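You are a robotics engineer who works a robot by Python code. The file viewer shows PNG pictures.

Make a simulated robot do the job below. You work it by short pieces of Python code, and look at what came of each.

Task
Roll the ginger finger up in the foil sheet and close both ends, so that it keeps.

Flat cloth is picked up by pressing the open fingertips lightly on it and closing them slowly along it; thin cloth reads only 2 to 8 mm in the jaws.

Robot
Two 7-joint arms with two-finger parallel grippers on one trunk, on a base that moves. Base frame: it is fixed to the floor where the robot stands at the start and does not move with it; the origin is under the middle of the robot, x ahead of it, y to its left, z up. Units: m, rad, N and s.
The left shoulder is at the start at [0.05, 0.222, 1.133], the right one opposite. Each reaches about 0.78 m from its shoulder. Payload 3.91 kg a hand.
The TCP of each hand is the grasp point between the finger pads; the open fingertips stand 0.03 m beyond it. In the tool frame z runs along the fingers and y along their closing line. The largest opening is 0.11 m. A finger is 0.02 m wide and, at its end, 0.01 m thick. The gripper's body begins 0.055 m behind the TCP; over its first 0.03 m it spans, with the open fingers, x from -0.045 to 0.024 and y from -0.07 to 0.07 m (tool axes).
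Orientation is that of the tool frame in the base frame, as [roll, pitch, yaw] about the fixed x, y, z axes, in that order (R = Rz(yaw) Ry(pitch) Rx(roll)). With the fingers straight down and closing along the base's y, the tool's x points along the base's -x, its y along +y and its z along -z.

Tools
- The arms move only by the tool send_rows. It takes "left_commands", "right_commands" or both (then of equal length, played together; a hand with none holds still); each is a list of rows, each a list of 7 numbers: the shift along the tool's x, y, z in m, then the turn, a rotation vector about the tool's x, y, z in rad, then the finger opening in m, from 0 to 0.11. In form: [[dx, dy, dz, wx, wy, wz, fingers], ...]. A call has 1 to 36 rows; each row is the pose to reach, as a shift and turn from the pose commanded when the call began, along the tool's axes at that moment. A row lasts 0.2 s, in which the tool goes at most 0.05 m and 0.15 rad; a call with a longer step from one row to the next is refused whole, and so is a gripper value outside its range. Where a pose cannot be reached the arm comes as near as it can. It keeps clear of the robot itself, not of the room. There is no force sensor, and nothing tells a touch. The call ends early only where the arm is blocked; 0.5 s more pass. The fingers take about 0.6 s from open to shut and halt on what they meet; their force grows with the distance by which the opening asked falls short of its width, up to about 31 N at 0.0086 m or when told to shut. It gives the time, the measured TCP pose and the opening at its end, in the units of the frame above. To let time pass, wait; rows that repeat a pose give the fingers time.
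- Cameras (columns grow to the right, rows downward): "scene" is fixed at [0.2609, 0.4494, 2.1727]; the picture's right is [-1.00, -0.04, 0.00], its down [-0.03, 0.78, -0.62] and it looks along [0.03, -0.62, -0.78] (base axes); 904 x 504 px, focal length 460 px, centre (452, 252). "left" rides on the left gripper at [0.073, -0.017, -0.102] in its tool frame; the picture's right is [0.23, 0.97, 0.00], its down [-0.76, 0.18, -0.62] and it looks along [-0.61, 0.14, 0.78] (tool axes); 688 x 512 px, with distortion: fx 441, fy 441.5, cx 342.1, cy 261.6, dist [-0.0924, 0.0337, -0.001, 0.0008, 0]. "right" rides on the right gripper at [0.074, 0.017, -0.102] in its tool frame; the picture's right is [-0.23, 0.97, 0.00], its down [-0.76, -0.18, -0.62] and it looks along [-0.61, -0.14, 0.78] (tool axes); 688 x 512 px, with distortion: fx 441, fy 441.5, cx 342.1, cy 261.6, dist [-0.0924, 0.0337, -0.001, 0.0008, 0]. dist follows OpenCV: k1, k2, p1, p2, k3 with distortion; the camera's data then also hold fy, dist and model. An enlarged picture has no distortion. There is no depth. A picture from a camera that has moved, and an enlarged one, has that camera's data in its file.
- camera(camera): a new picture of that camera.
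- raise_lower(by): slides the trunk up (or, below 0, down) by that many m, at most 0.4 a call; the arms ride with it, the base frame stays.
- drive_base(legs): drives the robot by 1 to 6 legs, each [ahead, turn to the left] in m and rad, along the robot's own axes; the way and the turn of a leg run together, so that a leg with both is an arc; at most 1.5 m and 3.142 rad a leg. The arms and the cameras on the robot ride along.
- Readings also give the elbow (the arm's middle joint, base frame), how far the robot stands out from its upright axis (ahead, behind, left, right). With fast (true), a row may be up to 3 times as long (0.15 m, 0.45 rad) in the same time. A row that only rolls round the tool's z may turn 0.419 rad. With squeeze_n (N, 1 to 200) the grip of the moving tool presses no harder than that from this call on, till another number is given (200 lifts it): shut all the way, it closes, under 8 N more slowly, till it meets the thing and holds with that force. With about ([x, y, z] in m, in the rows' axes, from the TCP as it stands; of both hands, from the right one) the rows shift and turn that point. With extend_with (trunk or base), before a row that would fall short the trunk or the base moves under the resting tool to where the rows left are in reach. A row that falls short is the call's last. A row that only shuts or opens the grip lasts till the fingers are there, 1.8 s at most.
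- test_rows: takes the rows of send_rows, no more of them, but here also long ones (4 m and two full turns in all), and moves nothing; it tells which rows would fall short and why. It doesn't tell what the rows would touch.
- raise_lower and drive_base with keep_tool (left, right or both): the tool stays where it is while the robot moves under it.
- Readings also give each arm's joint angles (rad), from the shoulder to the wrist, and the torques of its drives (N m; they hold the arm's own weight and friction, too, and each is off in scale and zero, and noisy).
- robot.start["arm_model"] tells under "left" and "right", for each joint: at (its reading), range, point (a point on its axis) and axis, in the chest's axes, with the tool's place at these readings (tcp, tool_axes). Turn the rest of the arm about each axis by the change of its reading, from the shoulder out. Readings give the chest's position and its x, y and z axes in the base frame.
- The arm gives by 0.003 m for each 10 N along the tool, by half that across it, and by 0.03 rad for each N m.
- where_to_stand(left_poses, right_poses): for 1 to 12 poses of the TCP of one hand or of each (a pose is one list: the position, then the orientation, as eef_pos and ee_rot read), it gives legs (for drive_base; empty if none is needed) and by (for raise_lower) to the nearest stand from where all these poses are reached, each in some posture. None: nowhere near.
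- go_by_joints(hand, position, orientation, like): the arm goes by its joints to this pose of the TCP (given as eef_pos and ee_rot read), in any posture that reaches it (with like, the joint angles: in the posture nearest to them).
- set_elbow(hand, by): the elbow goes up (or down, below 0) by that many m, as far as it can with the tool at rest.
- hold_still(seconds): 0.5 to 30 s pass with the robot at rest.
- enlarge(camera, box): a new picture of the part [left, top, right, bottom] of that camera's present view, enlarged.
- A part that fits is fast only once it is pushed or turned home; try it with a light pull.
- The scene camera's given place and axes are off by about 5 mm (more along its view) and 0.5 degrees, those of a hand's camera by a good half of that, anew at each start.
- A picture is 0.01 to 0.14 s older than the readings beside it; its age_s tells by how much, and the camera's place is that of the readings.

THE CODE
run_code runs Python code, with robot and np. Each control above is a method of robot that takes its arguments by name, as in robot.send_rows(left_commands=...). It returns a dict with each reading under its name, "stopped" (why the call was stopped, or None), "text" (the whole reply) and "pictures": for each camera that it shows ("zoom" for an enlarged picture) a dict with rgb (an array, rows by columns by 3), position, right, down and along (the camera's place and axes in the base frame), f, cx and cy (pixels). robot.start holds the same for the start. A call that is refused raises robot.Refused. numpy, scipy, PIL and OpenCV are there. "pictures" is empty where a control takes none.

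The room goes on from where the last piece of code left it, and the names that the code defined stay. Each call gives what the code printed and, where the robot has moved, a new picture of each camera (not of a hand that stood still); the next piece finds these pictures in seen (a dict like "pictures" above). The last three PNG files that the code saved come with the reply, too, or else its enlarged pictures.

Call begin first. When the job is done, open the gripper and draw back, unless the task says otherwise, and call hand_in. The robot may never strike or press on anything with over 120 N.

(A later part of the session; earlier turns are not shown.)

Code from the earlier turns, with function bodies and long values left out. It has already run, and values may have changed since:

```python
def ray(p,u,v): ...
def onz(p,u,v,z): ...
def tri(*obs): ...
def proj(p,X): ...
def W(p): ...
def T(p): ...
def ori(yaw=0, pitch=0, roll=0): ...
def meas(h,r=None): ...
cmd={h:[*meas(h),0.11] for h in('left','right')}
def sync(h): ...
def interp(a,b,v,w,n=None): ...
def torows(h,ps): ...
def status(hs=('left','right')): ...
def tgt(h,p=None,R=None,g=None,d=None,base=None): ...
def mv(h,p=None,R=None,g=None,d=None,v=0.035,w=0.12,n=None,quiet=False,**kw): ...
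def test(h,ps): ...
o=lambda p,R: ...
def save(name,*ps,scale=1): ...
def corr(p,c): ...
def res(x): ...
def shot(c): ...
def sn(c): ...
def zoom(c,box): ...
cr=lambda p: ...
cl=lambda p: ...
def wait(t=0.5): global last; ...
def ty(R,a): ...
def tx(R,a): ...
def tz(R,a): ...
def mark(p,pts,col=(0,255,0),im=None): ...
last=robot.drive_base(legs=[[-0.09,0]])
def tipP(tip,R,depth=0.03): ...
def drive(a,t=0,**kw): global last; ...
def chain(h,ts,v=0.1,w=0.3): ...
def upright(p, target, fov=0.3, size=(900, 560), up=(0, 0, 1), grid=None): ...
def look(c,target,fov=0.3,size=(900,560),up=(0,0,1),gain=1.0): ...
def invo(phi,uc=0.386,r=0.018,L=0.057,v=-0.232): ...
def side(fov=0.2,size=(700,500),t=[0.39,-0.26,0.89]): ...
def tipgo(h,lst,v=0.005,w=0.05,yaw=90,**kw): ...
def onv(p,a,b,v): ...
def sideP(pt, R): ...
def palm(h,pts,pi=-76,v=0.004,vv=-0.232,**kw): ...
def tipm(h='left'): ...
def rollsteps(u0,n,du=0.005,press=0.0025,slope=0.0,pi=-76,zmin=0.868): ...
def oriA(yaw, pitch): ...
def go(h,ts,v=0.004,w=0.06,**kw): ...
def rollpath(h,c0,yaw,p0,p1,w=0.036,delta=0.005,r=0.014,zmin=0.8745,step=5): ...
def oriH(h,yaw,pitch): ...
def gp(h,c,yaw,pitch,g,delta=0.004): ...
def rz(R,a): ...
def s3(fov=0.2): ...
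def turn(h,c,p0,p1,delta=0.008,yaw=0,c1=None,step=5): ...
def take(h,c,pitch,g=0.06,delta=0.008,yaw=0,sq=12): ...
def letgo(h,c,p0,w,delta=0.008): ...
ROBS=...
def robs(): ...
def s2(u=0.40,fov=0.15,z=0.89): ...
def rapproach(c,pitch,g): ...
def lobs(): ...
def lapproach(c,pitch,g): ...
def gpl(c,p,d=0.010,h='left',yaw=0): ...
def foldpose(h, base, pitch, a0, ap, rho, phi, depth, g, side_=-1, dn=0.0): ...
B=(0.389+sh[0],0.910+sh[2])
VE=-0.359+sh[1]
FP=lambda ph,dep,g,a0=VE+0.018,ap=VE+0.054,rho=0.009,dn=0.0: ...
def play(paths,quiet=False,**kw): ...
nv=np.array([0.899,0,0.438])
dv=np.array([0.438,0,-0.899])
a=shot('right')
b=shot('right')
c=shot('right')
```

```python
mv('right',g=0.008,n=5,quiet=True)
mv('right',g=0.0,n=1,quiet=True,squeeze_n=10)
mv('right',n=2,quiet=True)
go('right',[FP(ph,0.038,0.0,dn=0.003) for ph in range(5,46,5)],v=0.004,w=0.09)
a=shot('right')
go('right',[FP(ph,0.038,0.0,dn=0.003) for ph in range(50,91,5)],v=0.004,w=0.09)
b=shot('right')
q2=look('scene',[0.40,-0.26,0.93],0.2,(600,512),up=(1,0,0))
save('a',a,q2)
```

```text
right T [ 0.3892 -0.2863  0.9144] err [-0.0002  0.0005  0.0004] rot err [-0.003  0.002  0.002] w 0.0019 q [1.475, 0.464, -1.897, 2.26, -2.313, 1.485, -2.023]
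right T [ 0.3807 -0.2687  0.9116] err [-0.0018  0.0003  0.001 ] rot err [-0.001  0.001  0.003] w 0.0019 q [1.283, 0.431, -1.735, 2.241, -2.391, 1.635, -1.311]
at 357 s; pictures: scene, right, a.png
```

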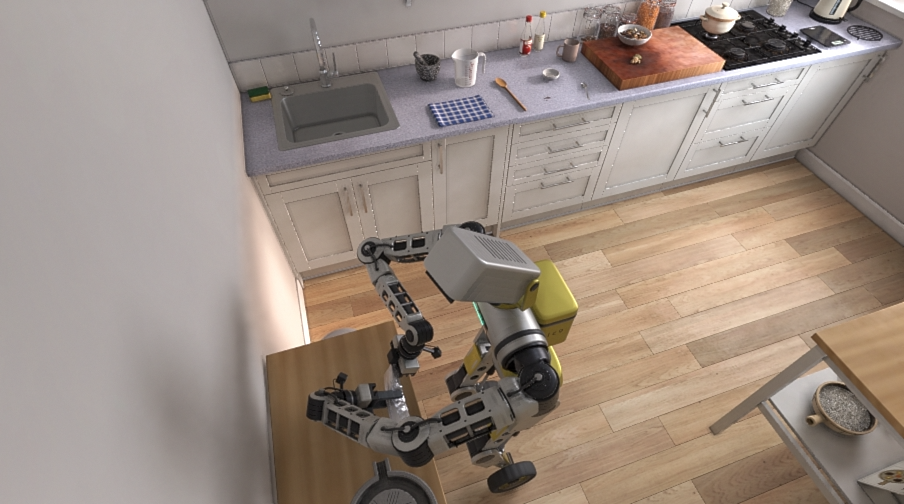

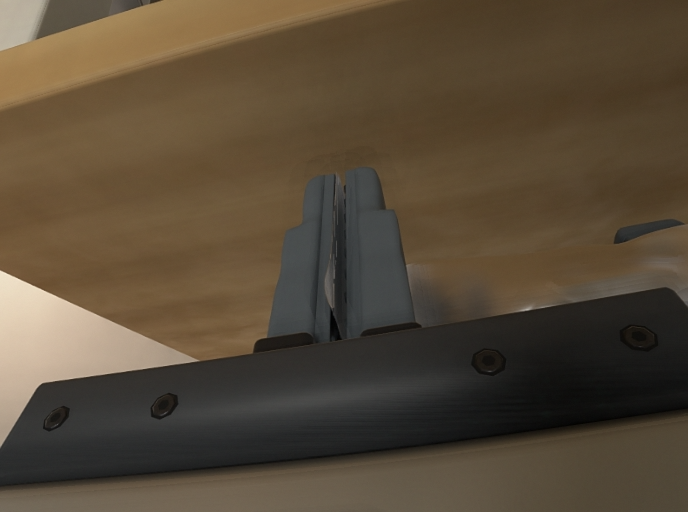

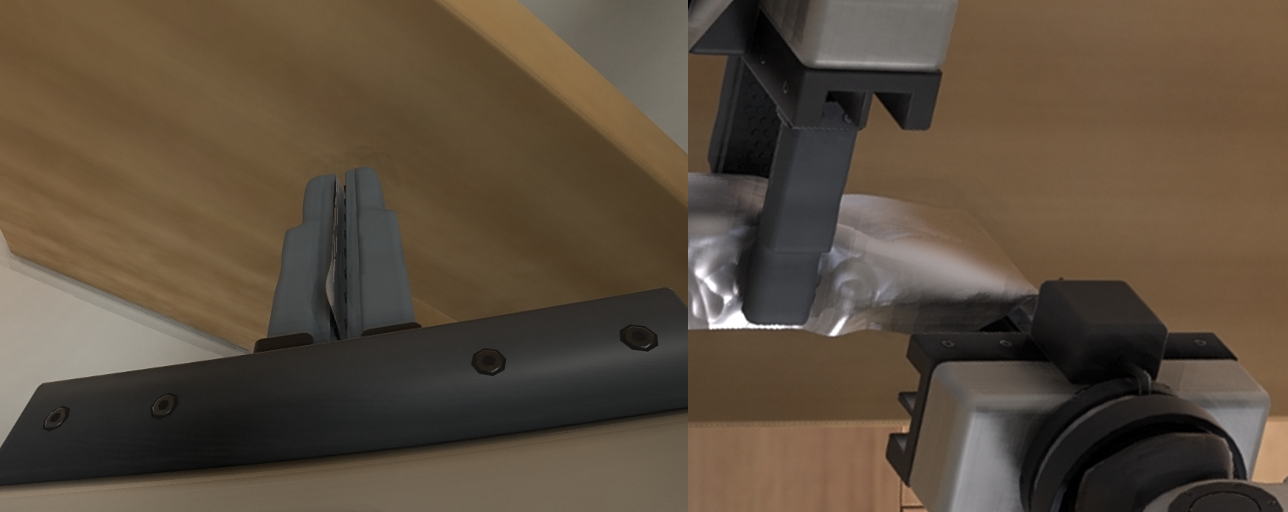

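```python
go('right',[FP(ph,0.038,0.0,dn=0.003+0.003*(ph-90)/70) for ph in range(95,131,5)],v=0.004,w=0.09)
a=shot('right')
go('right',[FP(ph,0.038,0.0,dn=0.003+0.003*(ph-90)/70) for ph in range(135,161,5)],v=0.004,w=0.09)
print(last['right_joint torques'])
q2=look('scene',[0.40,-0.26,0.93],0.2,(600,512),up=(1,0,0))
save('a',a,q2)
```

```text
right T [ 0.3869 -0.2569  0.9131] err [-0.0008 -0.     -0.0001] rot err [-0.002  0.002  0.   ] w 0.0019 q [1.162, 0.4, -1.611, 2.197, -2.436, 1.719, -0.705]
right T [ 0.392  -0.253   0.9151] err [-0.0018 -0.0001 -0.0011] rot err [ 0.002 -0.     0.003] w 0.0023 q [1.162, 0.389, -1.595, 2.18, -2.435, 1.719, -0.197]
[9.99, 0.62, 3.44, 2.0, -0.6, 0.12, 0.15]
at 361 s; pictures: scene, right, a.png
```

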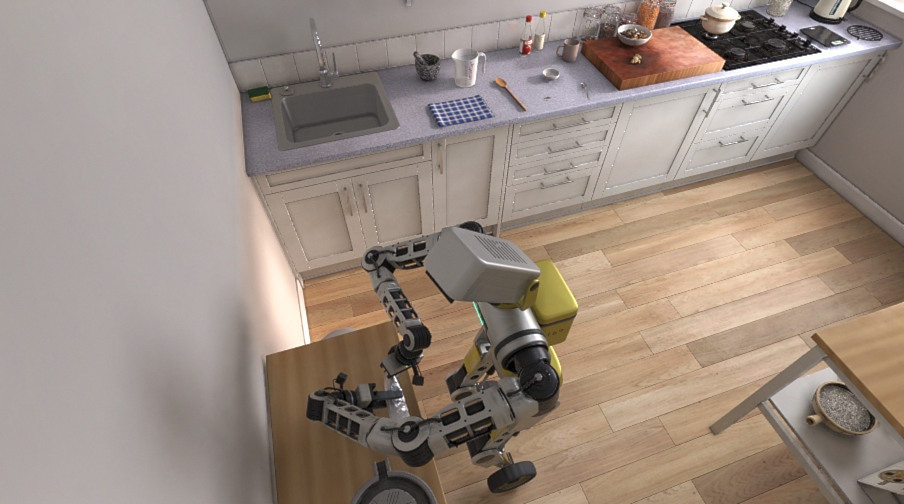

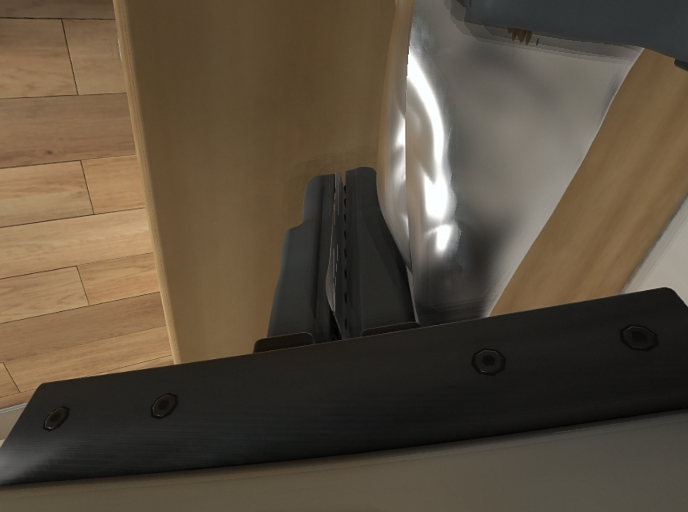

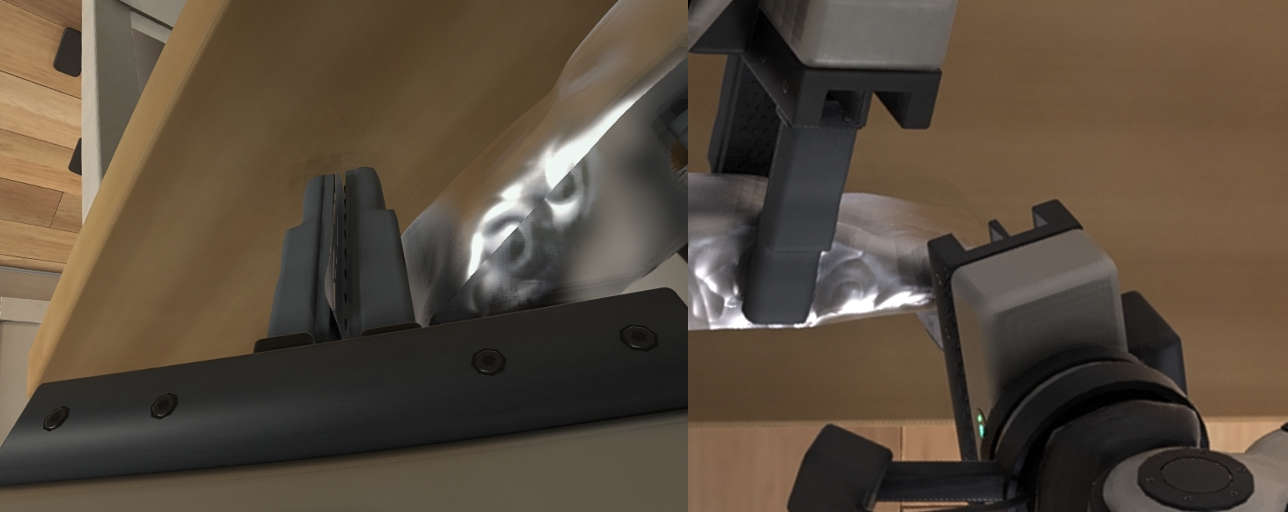

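```python
play({'right':interp(cmd['right'],FP(160,0.038,0.012,dn=0.0),1,1,n=4)},quiet=True)
go('right',[FP(160,-0.05,0.012,dn=0.0)],v=0.006)
go('right',[tgt('right',[0.40,-0.36,1.02],ori(-90,-10,0),0.11)],v=0.02,w=0.1)
mv('right',p=[0.385,-0.25,1.02],R=ori(-90,-22,0),v=0.02)
a=look('right',[0.395,-0.26,0.93],0.14,(700,600),up=(0,1,0))
mv('right',p=[0.40,-0.38,1.02],R=ori(-90,0,10),v=0.025)
go('right',[tgt('right',p_,R_,0.11) for p_,R_ in ROBS[1:3]]+[tgt('right',[0.40,-0.50,0.90],ori(-90,0,104),0.11)],v=0.025,w=0.12)
q0=side(0.13,(600,600),[0.395,-0.26,0.925])
q2=look('scene',[0.40,-0.24,0.93],0.16,(600,600),up=(1,0,0))
save('a',a,q0,q2)
```

```text
right T [ 0.3479 -0.2524  0.9936] err [-0.002   0.0005  0.001 ] rot err [ 0.    -0.003  0.002] w 0.0118 q [1.529, 0.318, -1.649, 2.363, -2.073, 1.738, 0.094]
right T [ 0.3994 -0.36    1.0193] err [-0.0006  0.     -0.0007] rot err [-0.001  0.001  0.003] w 0.1101 q [1.524, 0.789, -1.452, 2.248, -1.717, 1.635, -0.134]
right T [ 0.386  -0.2512  1.0192] err [ 0.001  -0.0012 -0.0008] rot err [-0.004  0.    -0.002] w 0.1101 q [1.571, 0.367, -1.534, 2.22, -1.918, 1.705, 0.25]
right T [ 0.3991 -0.3805  1.0227] err [-0.0009 -0.0005  0.0027] rot err [-0.002 -0.002  0.004] w 0.1101 q [1.457, 0.937, -1.356, 2.162, -1.499, 1.546, -0.358]
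right T [ 0.4004 -0.4977  0.901 ] err [0.0004 0.0023 0.001 ] rot err [-0.002  0.    -0.003] w 0.1101 q [0.623, 1.035, -1.353, 1.143, 0.065, 1.644, -2.321]
at 374 s; pictures: scene, right, a.png
```

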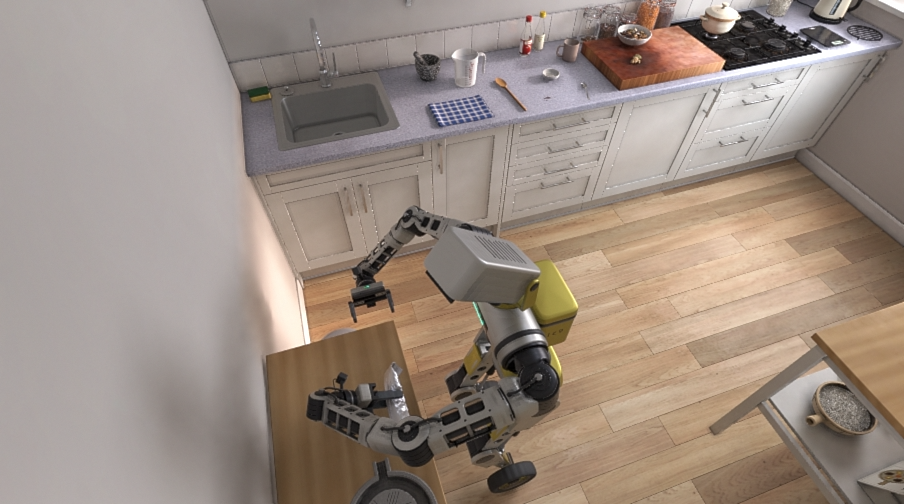

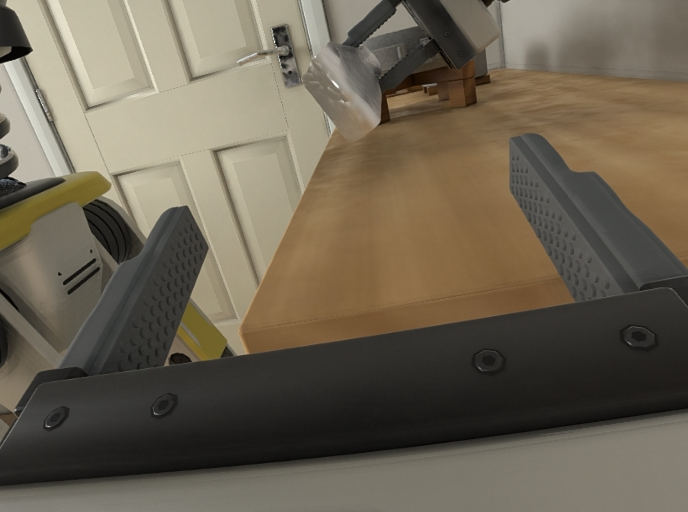

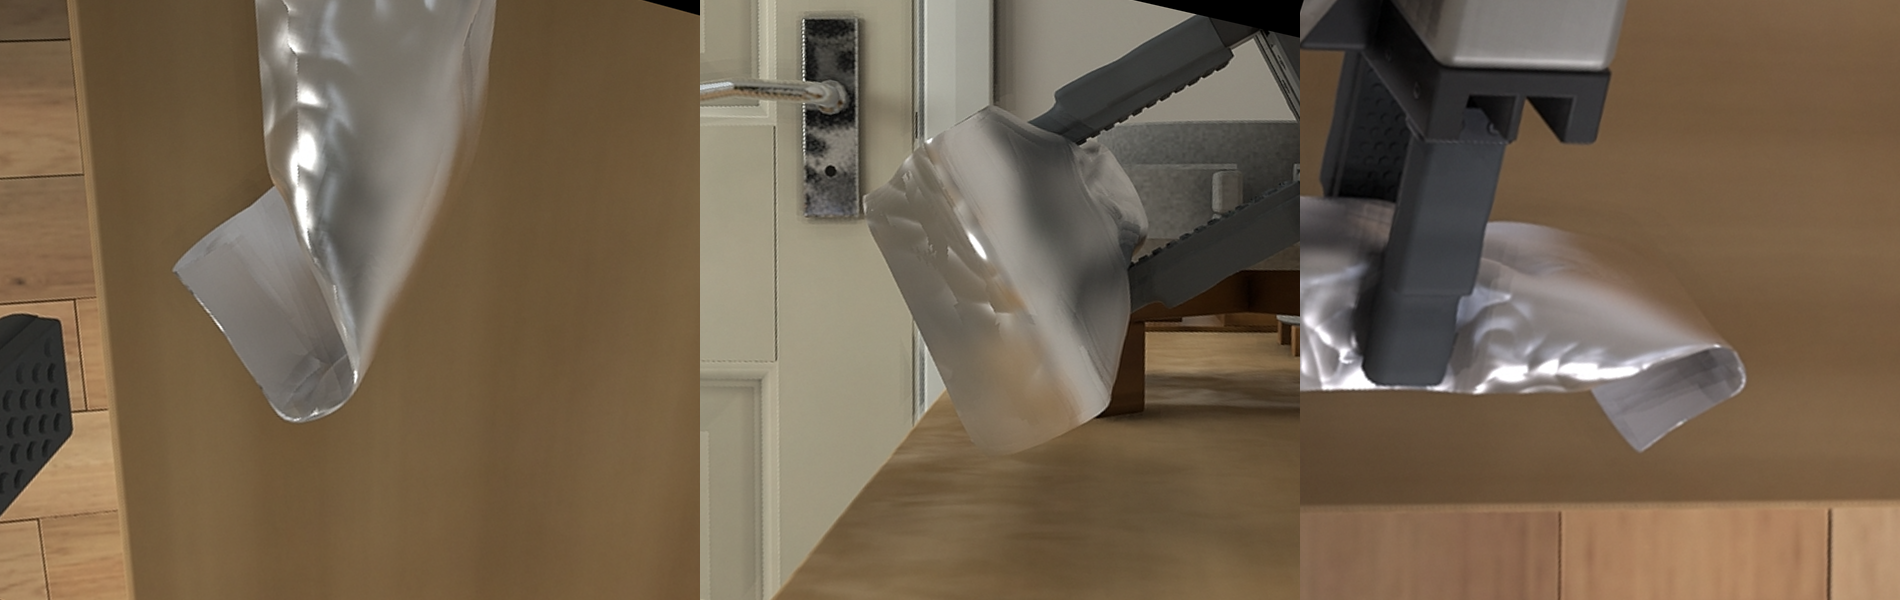

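```python
def band(p,px,depth,B=B):
    o,d=ray(p,*px);o=T(o)-[B[0],0,B[1]];d=T(d);t=(depth-o@dv)/(d@dv);X=o+t*d
    return np.array([X[1],X@nv,X@dv])
def bco(X,B=B):
    X=np.array(X)-[B[0],0,B[1]];return np.array([X[1],X@nv,X@dv])
X,e=tri((a,174,270),(q0,864-700,200));print('flap top corner',bco(T(X)),e)
X,e=tri((a,275,186),(q0,985-700,452));print('flap bottom corner',bco(T(X)),e)
for px in [(174,270),(275,408),(305,421),(345,405),(358,370),(320,270)]: print(px,band(a,px,-0.032))
```

```text
flap top corner [-0.2443 -0.0305 -0.0334] [0.0012, 0.0012]
flap bottom corner [-0.2481 -0.0322  0.0292] [0.003, 0.003]
(174, 270) [-0.2453 -0.0326 -0.032 ]
(275, 408) [-0.2704 -0.0144 -0.032 ]
(305, 421) [-0.2723 -0.0086 -0.032 ]
(345, 405) [-0.2678 -0.0011 -0.032 ]
(358, 370) [-0.2605  0.0013 -0.032 ]
(320, 270) [-0.2423 -0.0054 -0.032 ]
at 374 s; pictures: none, as the robot has not moved
```

```python
def BP(h,v,n,depth,g,yaw,B_=None,pitch=-26):
    B_=B_ or B
    b=np.deg2rad(pitch);nv=np.array([np.cos(b),0,-np.sin(b)]);dv=np.array([-np.sin(b),0,-np.cos(b)])
    R=ori(yaw,pitch);return tgt(h,tipP(np.array([B_[0],v,B_[1]])+n*nv+depth*dv,R),R,g)
ts=[tgt('right',[0.40,-0.51,0.99],ori(-90,0,65),0.054),tgt('right',[0.41,-0.39,1.02],ori(-90,0,20),0.054),tgt('right',[0.38,-0.32,1.02],ori(-90,-15,3),0.054),BP('right',-0.267,-0.007,-0.048,0.054,-90)]
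go('right',ts,v=0.025,w=0.12)
a=shot('right')
go('right',[BP('right',-0.267,-0.007,0.038,0.054,-90)],v=0.007)
b=shot('right')
save('a',a,b)
```

```text
right T [ 0.3595 -0.2677  0.9973] err [-0.004  -0.0007  0.0003] rot err [-0.002  0.     0.002] w 0.056 q [1.524, 0.391, -1.6, 2.374, -2.056, 1.745, 0.367]
right T [ 0.3996 -0.2685  0.9189] err [-0.0017 -0.0015 -0.0008] rot err [-0.002  0.003  0.002] w 0.054 q [1.393, 0.426, -1.772, 2.197, -2.306, 1.56, 0.258]
at 382 s; pictures: scene, right, a.png
```

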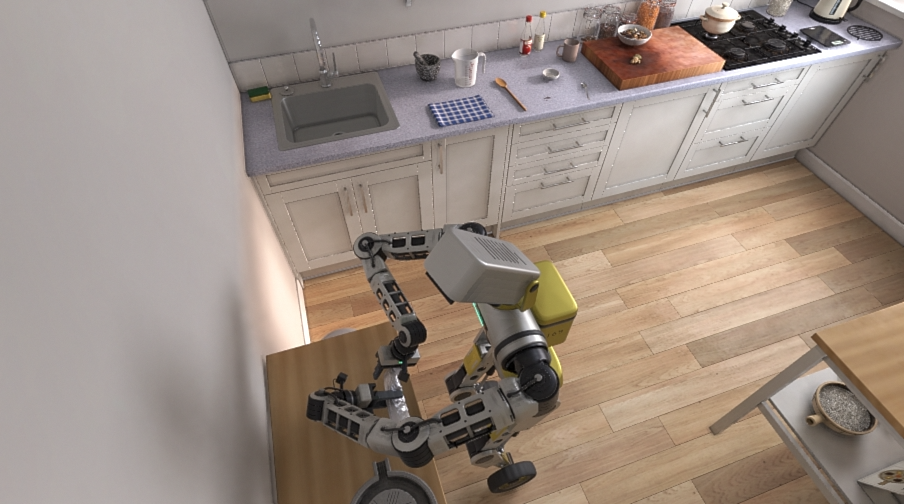

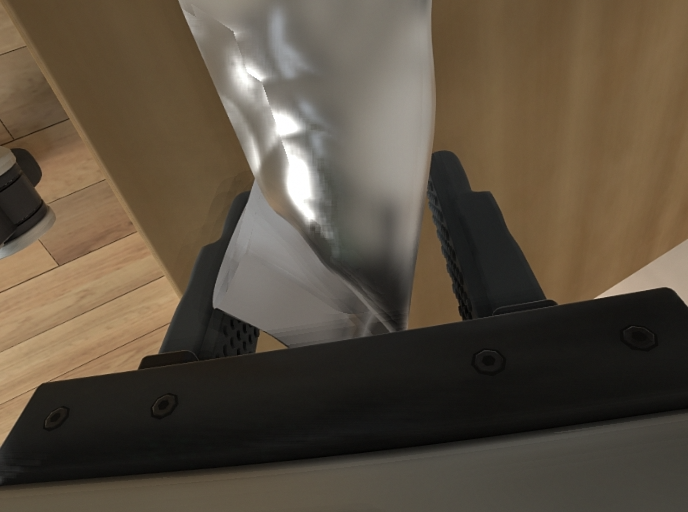

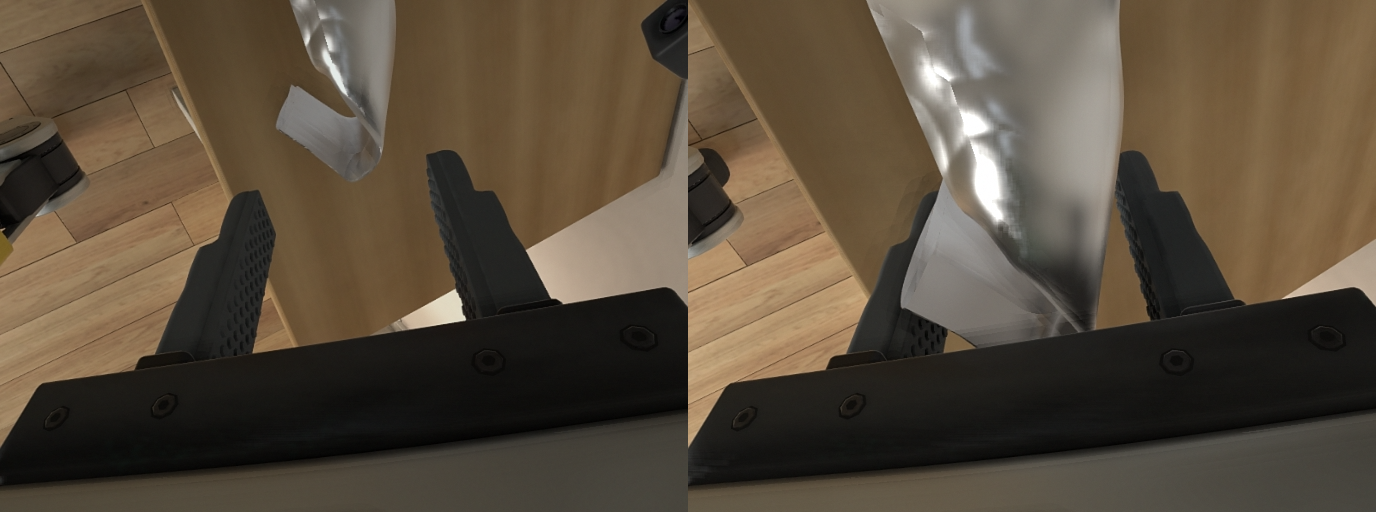

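```python
play({'right':interp(cmd['right'],BP('right',-0.264,-0.003,0.038,0.012,-90),1,1,n=12)},quiet=True,squeeze_n=15)
a=shot('right')
mv('right',g=0.0,n=1,quiet=True)
mv('right',n=4)
b=shot('right')
mv('right',g=0.04,n=6,quiet=True)
go('right',[BP('right',-0.270,-0.005,-0.05,0.045,-90)],v=0.008)
c=look('right',[0.395,-0.26,0.93],0.12,(600,512),up=(0,1,0))
save('a',a,b,c)
```

```text
right T [ 0.4049 -0.2635  0.9202] err [ 0.0001  0.0005 -0.0013] rot err [-0.001  0.003  0.   ] w 0.0024 q [1.396, 0.41, -1.759, 2.175, -2.292, 1.56, 0.25]
right T [ 0.363  -0.27    1.0013] err [-0.0014  0.      0.0016] rot err [ 0.001 -0.001  0.002] w 0.045 q [1.52, 0.405, -1.581, 2.372, -2.049, 1.747, 0.349]
at 397 s; pictures: scene, right, a.png
```

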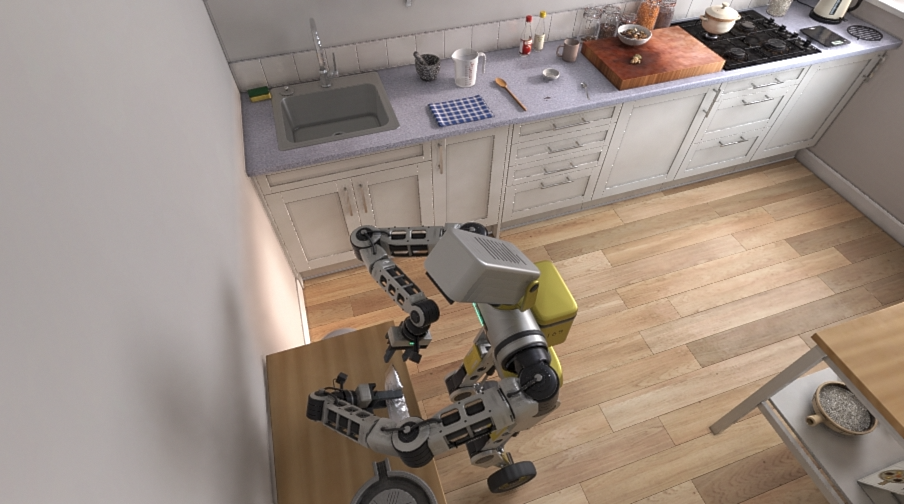

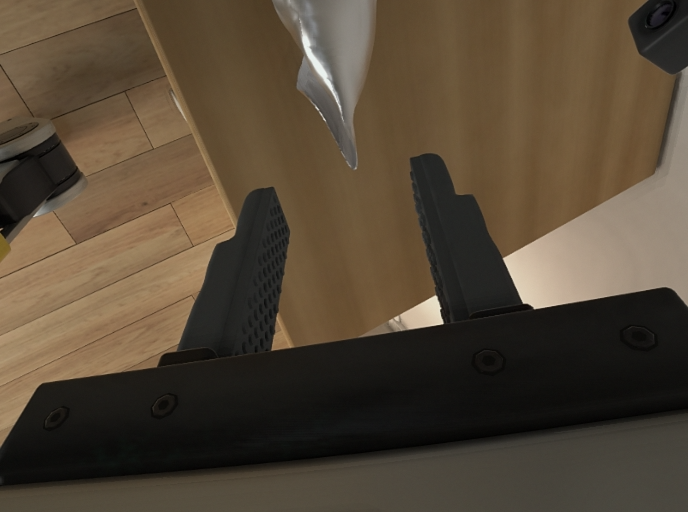

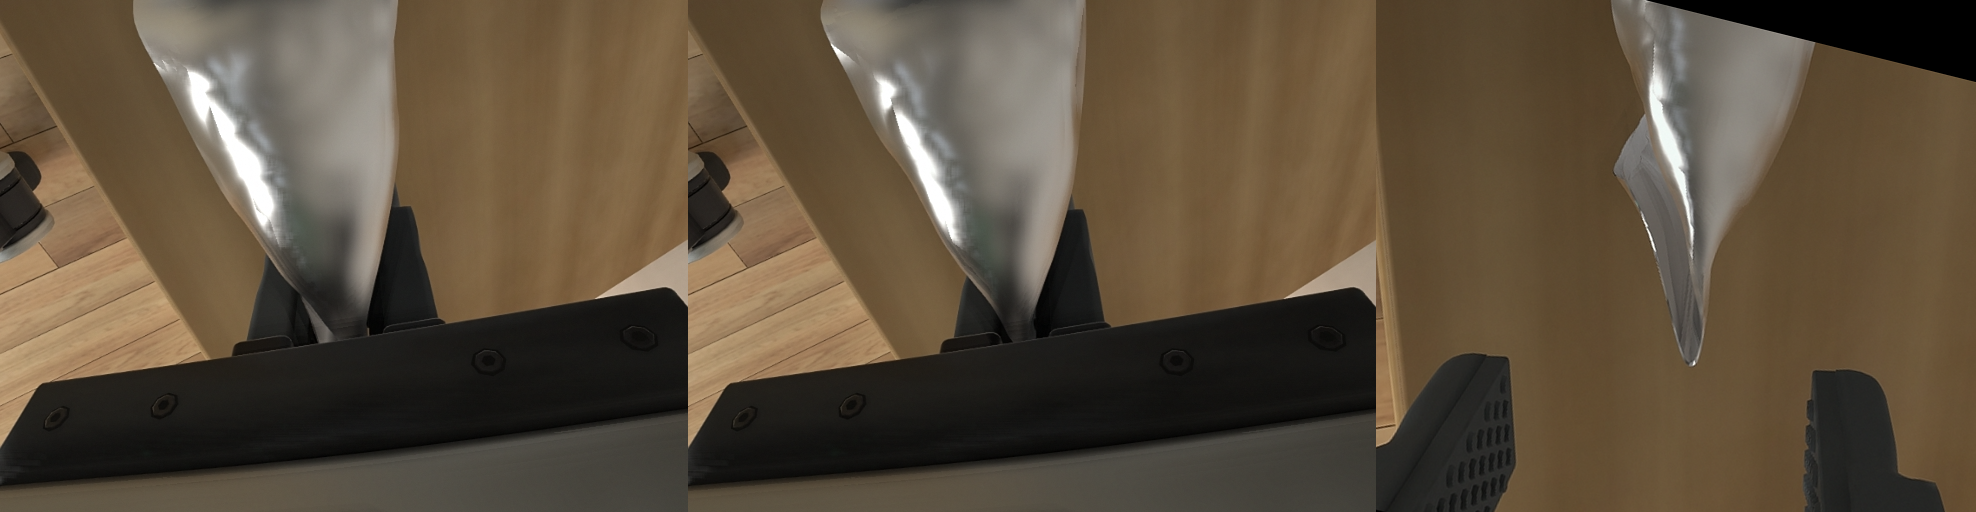

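```python
go('right',[tgt('right',[0.39,-0.36,1.03],ori(-90,-10,5),0.11)]+[tgt('right',p_,R_,0.11) for p_,R_ in ROBS[1:]],v=0.025,w=0.12)
go('left',[gpl([0.40,-0.20,0.925],30),gpl([0.405,-0.215,0.905],-10),gpl([0.412,-0.215,0.892],-22)],v=0.007,w=0.09)
go('left',[gpl([0.407,-0.215,0.884],-15),gpl([0.404,-0.215,0.878],0)],v=0.0025,w=0.05)
q0=s2(u=0.405,fov=0.13,z=0.88)
mv('left',g=0.036,n=1,quiet=True)
mv('left',g=0.062,n=6,quiet=True)
mv('left',d=[0,0,0.05],v=0.008)
q1=s2(u=0.405,fov=0.13,z=0.88)
save('a',q0,q1)
```

```text
right T [ 0.4003 -0.5206  0.8716] err [ 0.0003 -0.0006  0.0016] rot err [-0.004 -0.002 -0.002] w 0.1094 q [0.634, 0.955, -1.401, 0.932, 0.068, 1.778, -2.354]
left T [ 0.4055 -0.2138  0.9104] err [ 0.001   0.0012 -0.0001] rot err [-0.001 -0.001 -0.   ] w 0.035 q [1.812, 0.134, -2.131, 2.051, -1.995, 1.145, 0.483]
left T [ 0.4058 -0.2172  0.8983] err [ 0.0018 -0.0022  0.0003] rot err [-0.003  0.002 -0.002] w 0.0347 q [1.721, 0.199, -2.056, 1.815, -1.527, 1.091, 0.002]
left T [ 0.406  -0.2157  0.9491] err [ 0.002  -0.0007  0.0011] rot err [-0.003  0.002 -0.002] w 0.062 q [1.812, 0.239, -1.974, 1.859, -1.429, 1.176, -0.024]
at 413 s; pictures: scene, right, left, a.png
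```

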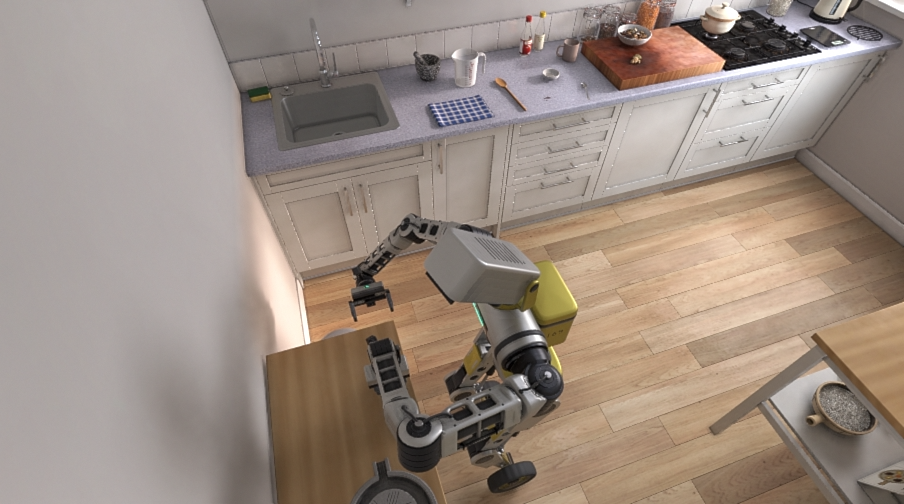

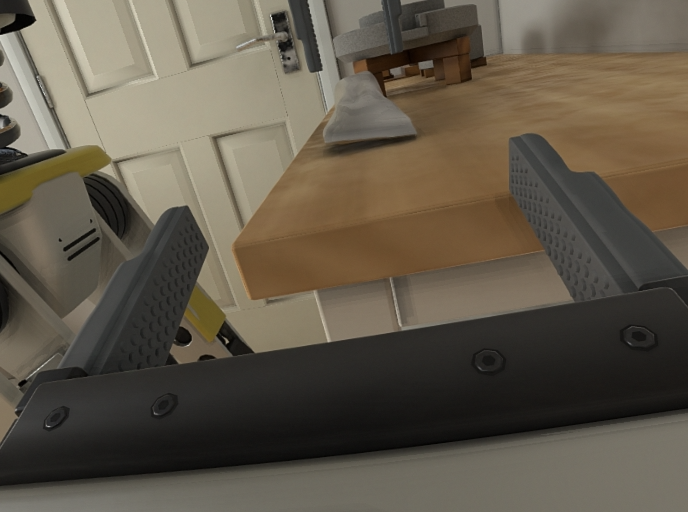

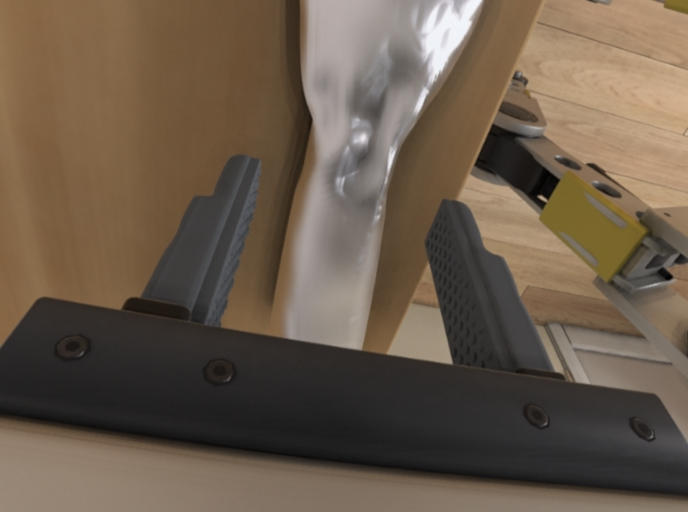

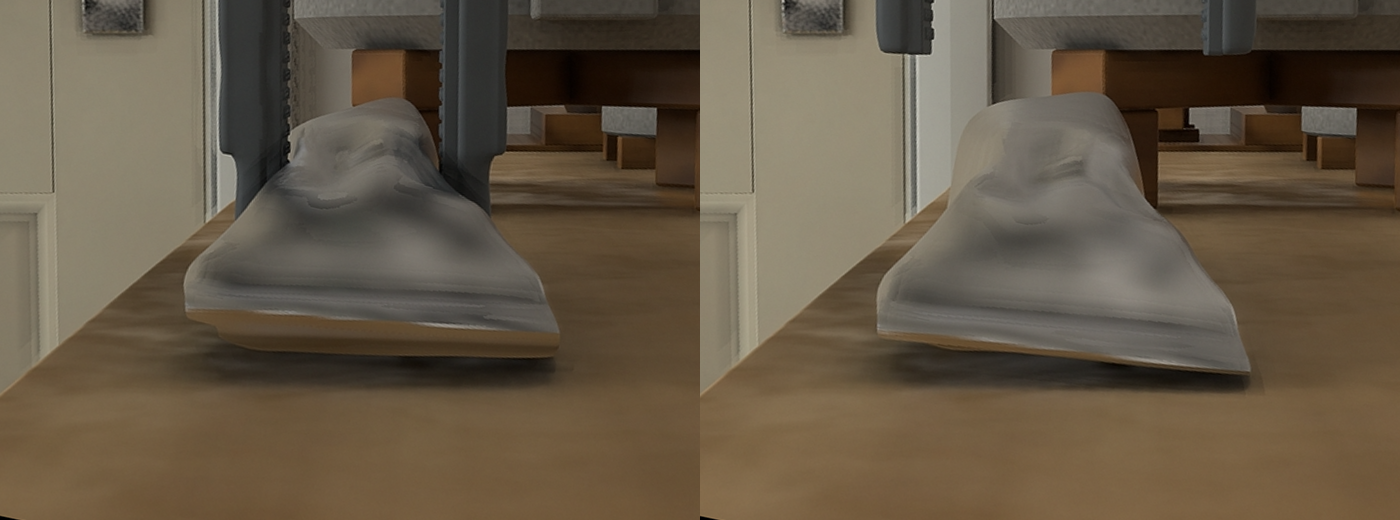

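```python
mv('left',p=[0.41,-0.17,1.0],v=0.02,quiet=True)
lobs()
q0=look('left',[0.405,-0.13,0.88],0.15,(700,560))
q2=look('scene',[0.405,-0.2,0.88],0.3,(800,560),up=(1,0,0))
C=np.array([0.405,-0.219,0.876])
ts=[tgt('right',ROBS[2][0],ROBS[2][1],0.066),tgt('right',[0.40,-0.51,0.99],ori(-90,0,65),0.066),tgt('right',[0.41,-0.37,1.0],ori(-90,0,15),0.066),gp('right',C,0,3,0.066,-0.045)]
go('right',ts,v=0.025,w=0.12)
a=shot('right')
save('a',q0,q2);save('b',mark(a,[C,C+[0,0.04,0],C+[0,-0.04,0]]))
```

```text
left T [ 0.3053 -0.0444  0.9349] err [ 0.0003  0.0006 -0.0001] rot err [-0.001 -0.001  0.003] w 0.1097 q [1.527, 1.47, -2.578, 2.187, 0.546, 0.709, -2.979]
right T [ 0.4072 -0.2168  0.9493] err [-0.0017  0.0022 -0.0016] rot err [-0.002  0.003  0.004] w 0.0656 q [1.468, 0.265, -1.597, 1.782, -1.623, 1.546, -0.063]
at 423 s; pictures: scene, right, left, a.png, b.png
```

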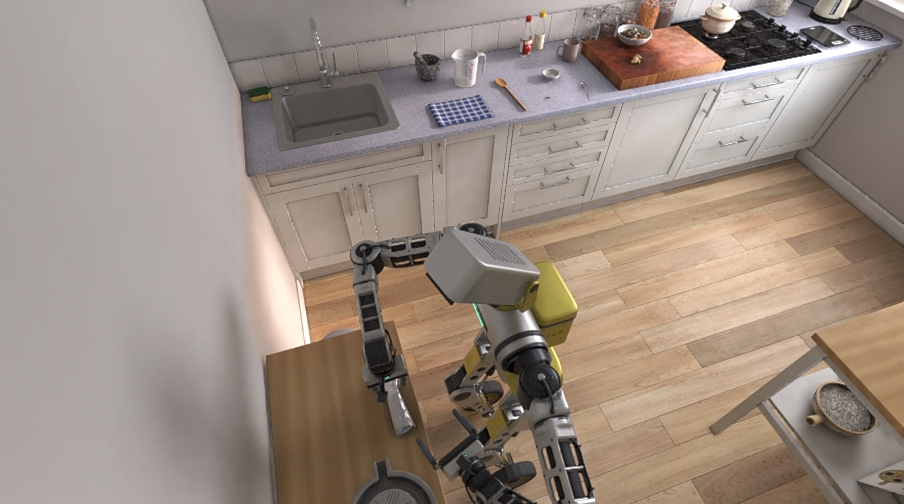

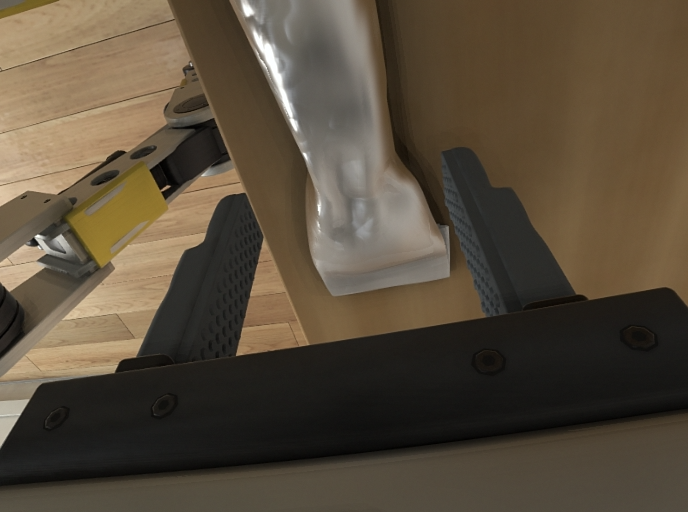

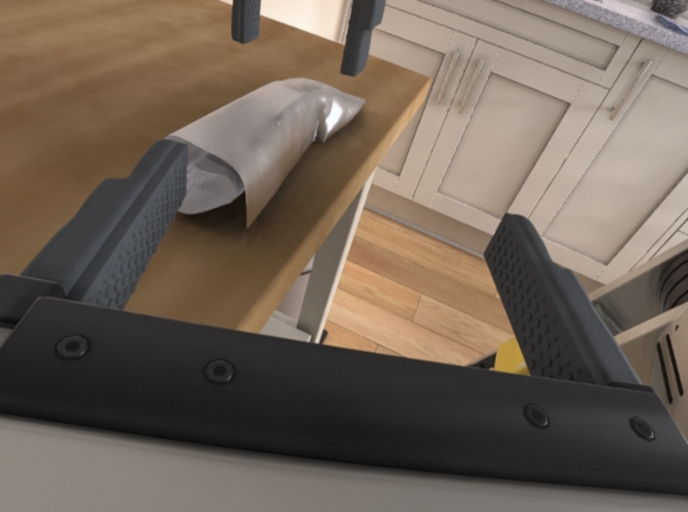

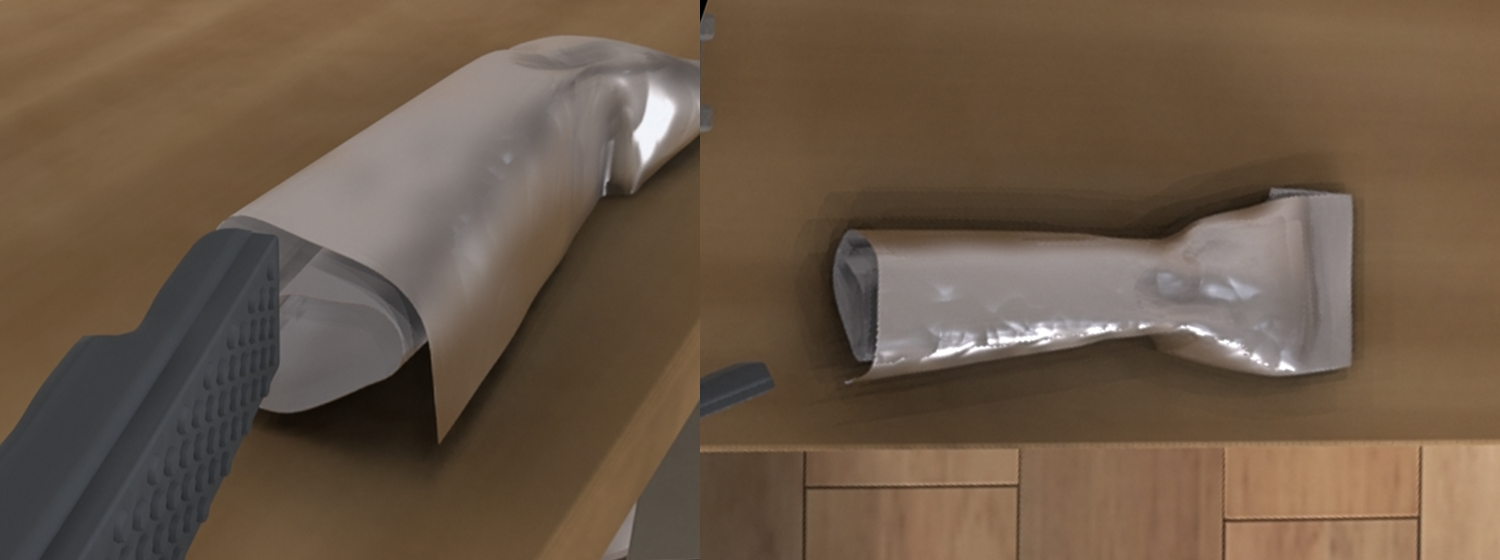

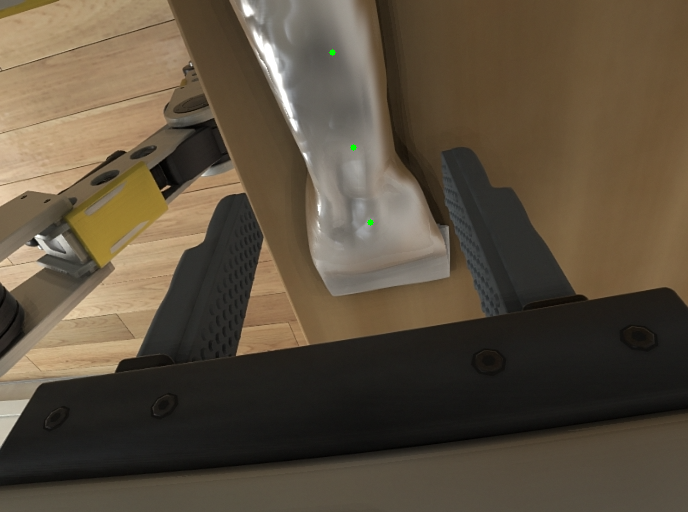

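```python
print(T(onz(a,390,287,0.865)))
C=np.array([0.404,-0.2175,0.876])
go('right',[gp('right',C,0,3,0.06,-0.03),gp('right',C,0,3,0.056,0.010)],v=0.005,quiet=True)
mv('right',g=0.04,n=4,squeeze_n=12,quiet=True)
mv('right',g=0.0,n=1,quiet=True)
mv('right',n=3)
assert 0.03<last['right_width']<0.044
gpr=lambda c,p:gp('right',c,0,p,0.0,0.010)
C=np.array([0.400,-0.262,0.937])
ts=[gpr([0.404,-0.2175,0.895],4),gpr([0.402,-0.24,0.925],30),gpr(C,62)]
test('right',chain('right',ts,0.02,0.1))
go('right',ts,v=0.006,w=0.08)
q0=look('left',[0.40,-0.16,0.93],0.16,(750,600))
q2=look('scene',[0.40,-0.21,0.93],0.3,(750,600),up=(1,0,0))
save('a',q0,q2)
```

```text
[ 0.4065 -0.3131  0.865 ]
right T [ 0.4042 -0.2172  0.896 ] err [-0.0008  0.0003  0.    ] rot err [-0.004  0.003  0.002] w 0.035 q [1.377, 0.255, -1.676, 1.745, -1.728, 1.463, -0.073]
every row is in reach
right T [ 0.4168 -0.2612  0.9455] err [-0.0008  0.0008 -0.0009] rot err [ 0.005 -0.002  0.   ] w 0.0343 q [1.396, 0.075, -1.829, 0.885, -0.744, 2.007, -0.702]
at 433 s; pictures: scene, right, a.png
```

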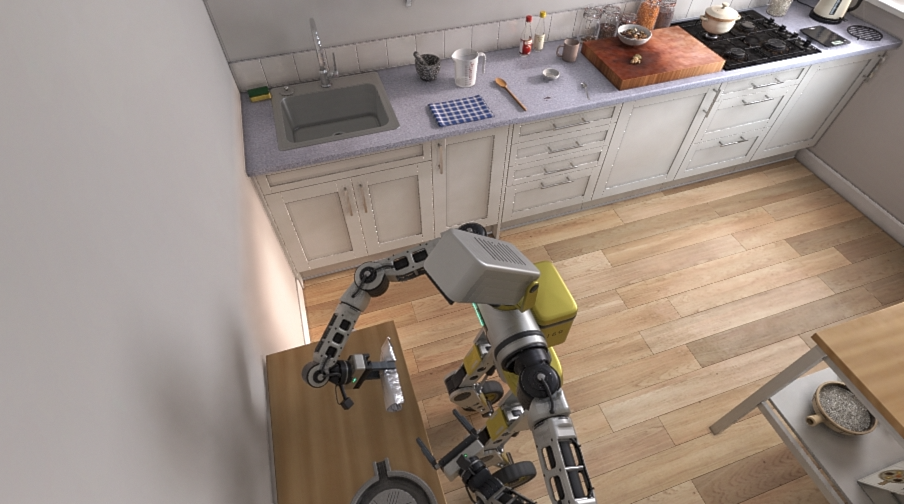

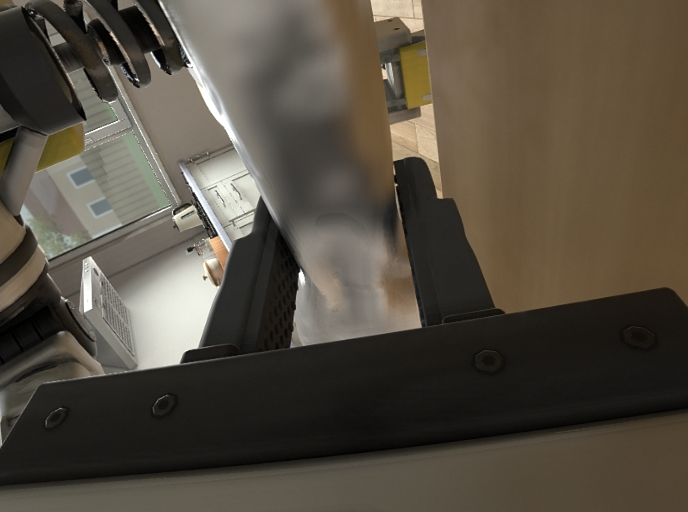

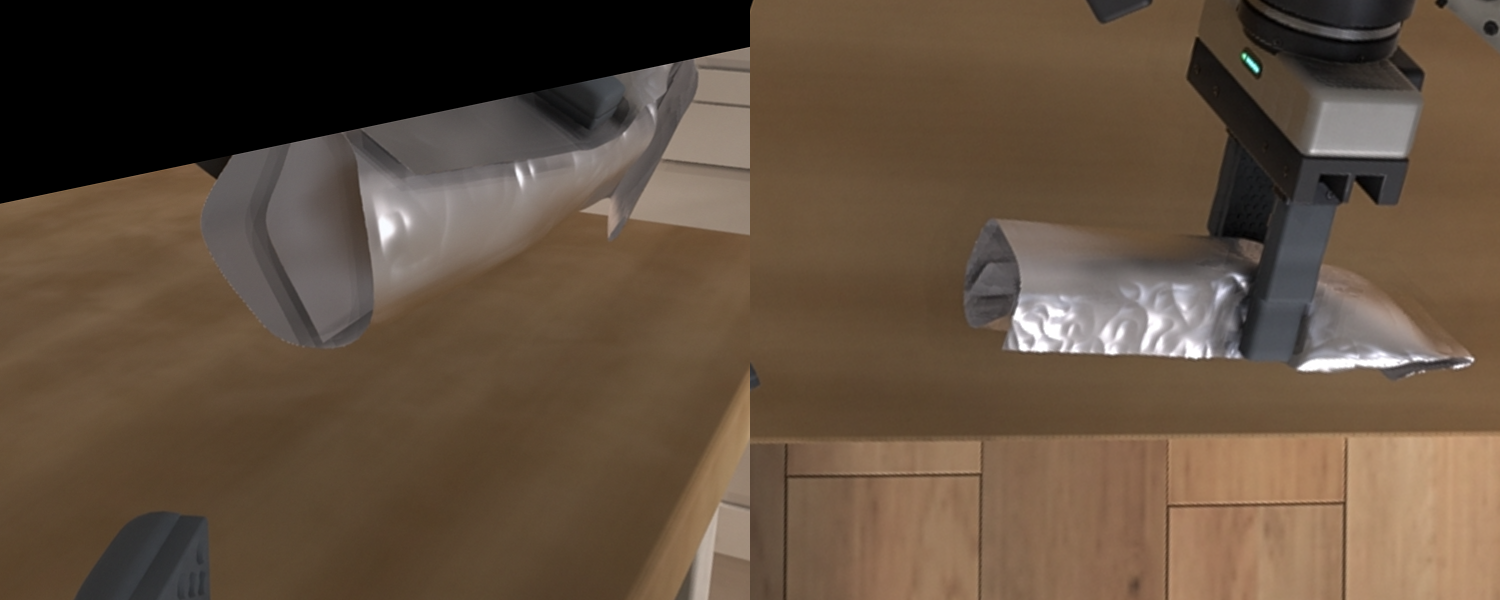

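```python
mv('left',p=[0.335,-0.05,0.985],R=rz(ori(90,0,-85),17),v=0.015)
q0=look('left',[0.40,-0.15,0.94],0.14,(750,600))
q2=look('scene',[0.40,-0.16,0.94],0.15,(750,600),up=(1,0,0))
save('a',q0,q2)
```

```text
left T [ 0.335  -0.0508  0.9826] err [ 0.     -0.0008 -0.0024] rot err [ 0.006  0.001 -0.001] w 0.1097 q [1.686, 1.545, -2.468, 2.243, 0.283, 0.621, -2.546]
at 434 s; pictures: scene, left, a.png
```

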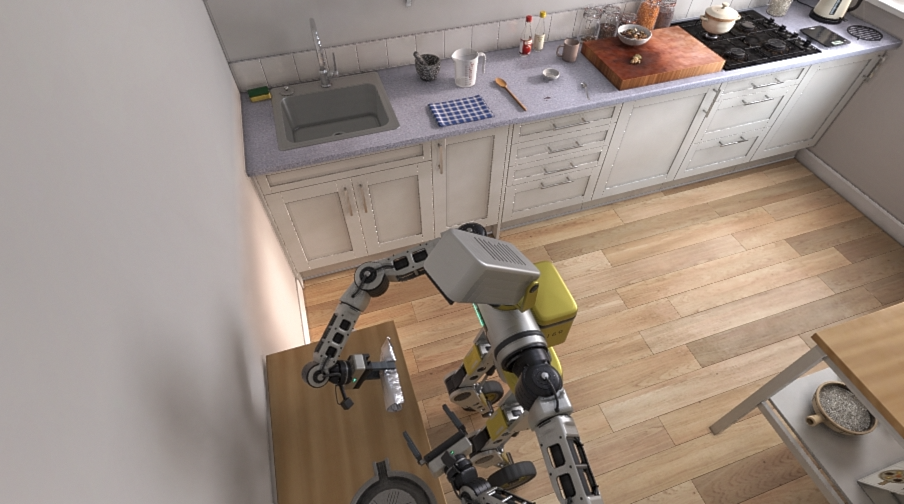

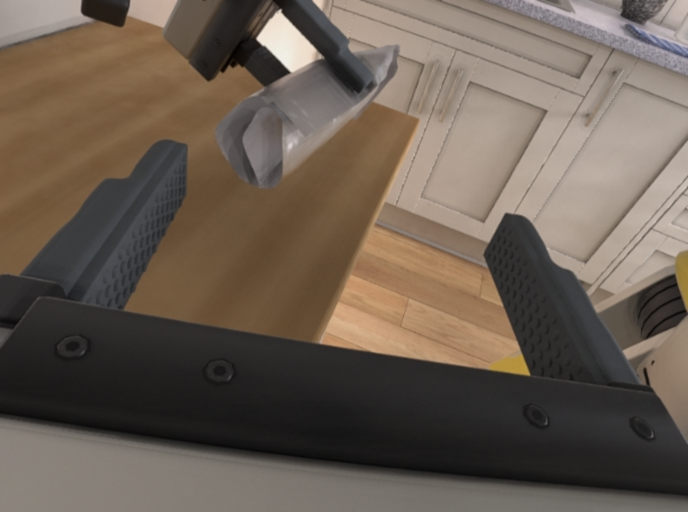

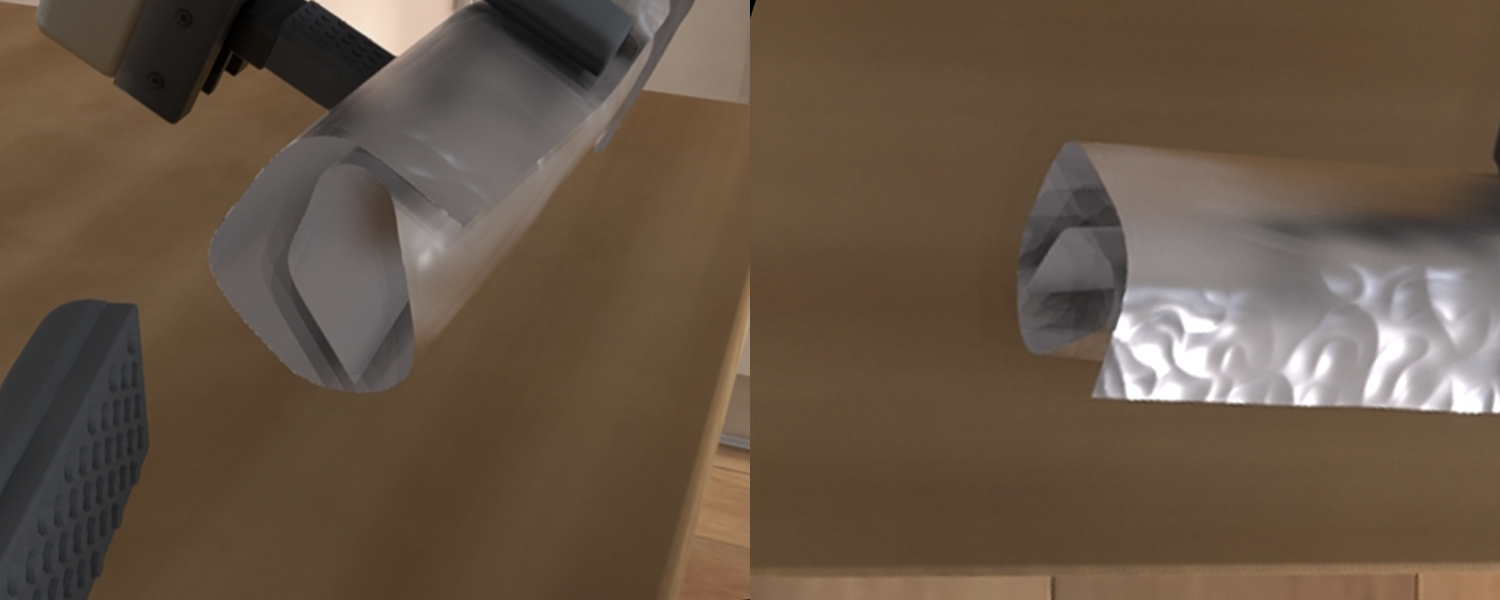

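```python
X,e=tri((q0,463,226),(q2,1092-750,397));print('tail corner',T(X),e)
X,e=tri((q0,209,257),(q2,1074-750,143));print('front',T(X),e)
for v_ in (-0.137,):
  for nm,px in dict(tail=(463,226),t2=(400,176),top=(345,140),t3=(300,141),f2=(255,180),front=(209,257),fb=(270,345),bot=(370,392),bb=(412,360),back=(405,270),intop=(355,165)).items():
    X=onv(q0,*px,v_);print(nm,X,bco(X,(0.405,0.937)))
```

```text
tail corner [ 0.3814 -0.1441  0.9624] [0.0003, 0.0003]
front [ 0.4318 -0.1468  0.9447] [0.0007, 0.0007]
tail [ 0.3796 -0.137   0.9663] [-0.137  -0.01   -0.0374]
t2 [ 0.3907 -0.137   0.9734] [-0.137   0.0031 -0.039 ]
top [ 0.4003 -0.137   0.9783] [-0.137   0.0139 -0.0392]
t3 [ 0.4084 -0.137   0.9768] [-0.137   0.0205 -0.0343]
f2 [ 0.4171 -0.137   0.968 ] [-0.137   0.0245 -0.0226]
front [ 0.4272 -0.137   0.9507] [-0.137   0.0259 -0.0026]
fb [ 0.4158 -0.137   0.9343] [-0.137   0.0085  0.0072]
bot [ 0.396  -0.137   0.9287] [-0.137  -0.0117  0.0036]
bb [ 0.388  -0.137   0.9377] [-0.137 -0.015 -0.008]
back [ 0.3896 -0.137   0.9558] [-0.137  -0.0056 -0.0237]
intop [ 0.3986 -0.137   0.9741] [-0.137   0.0105 -0.0361]
at 434 s; pictures: none, as the robot has not moved
```

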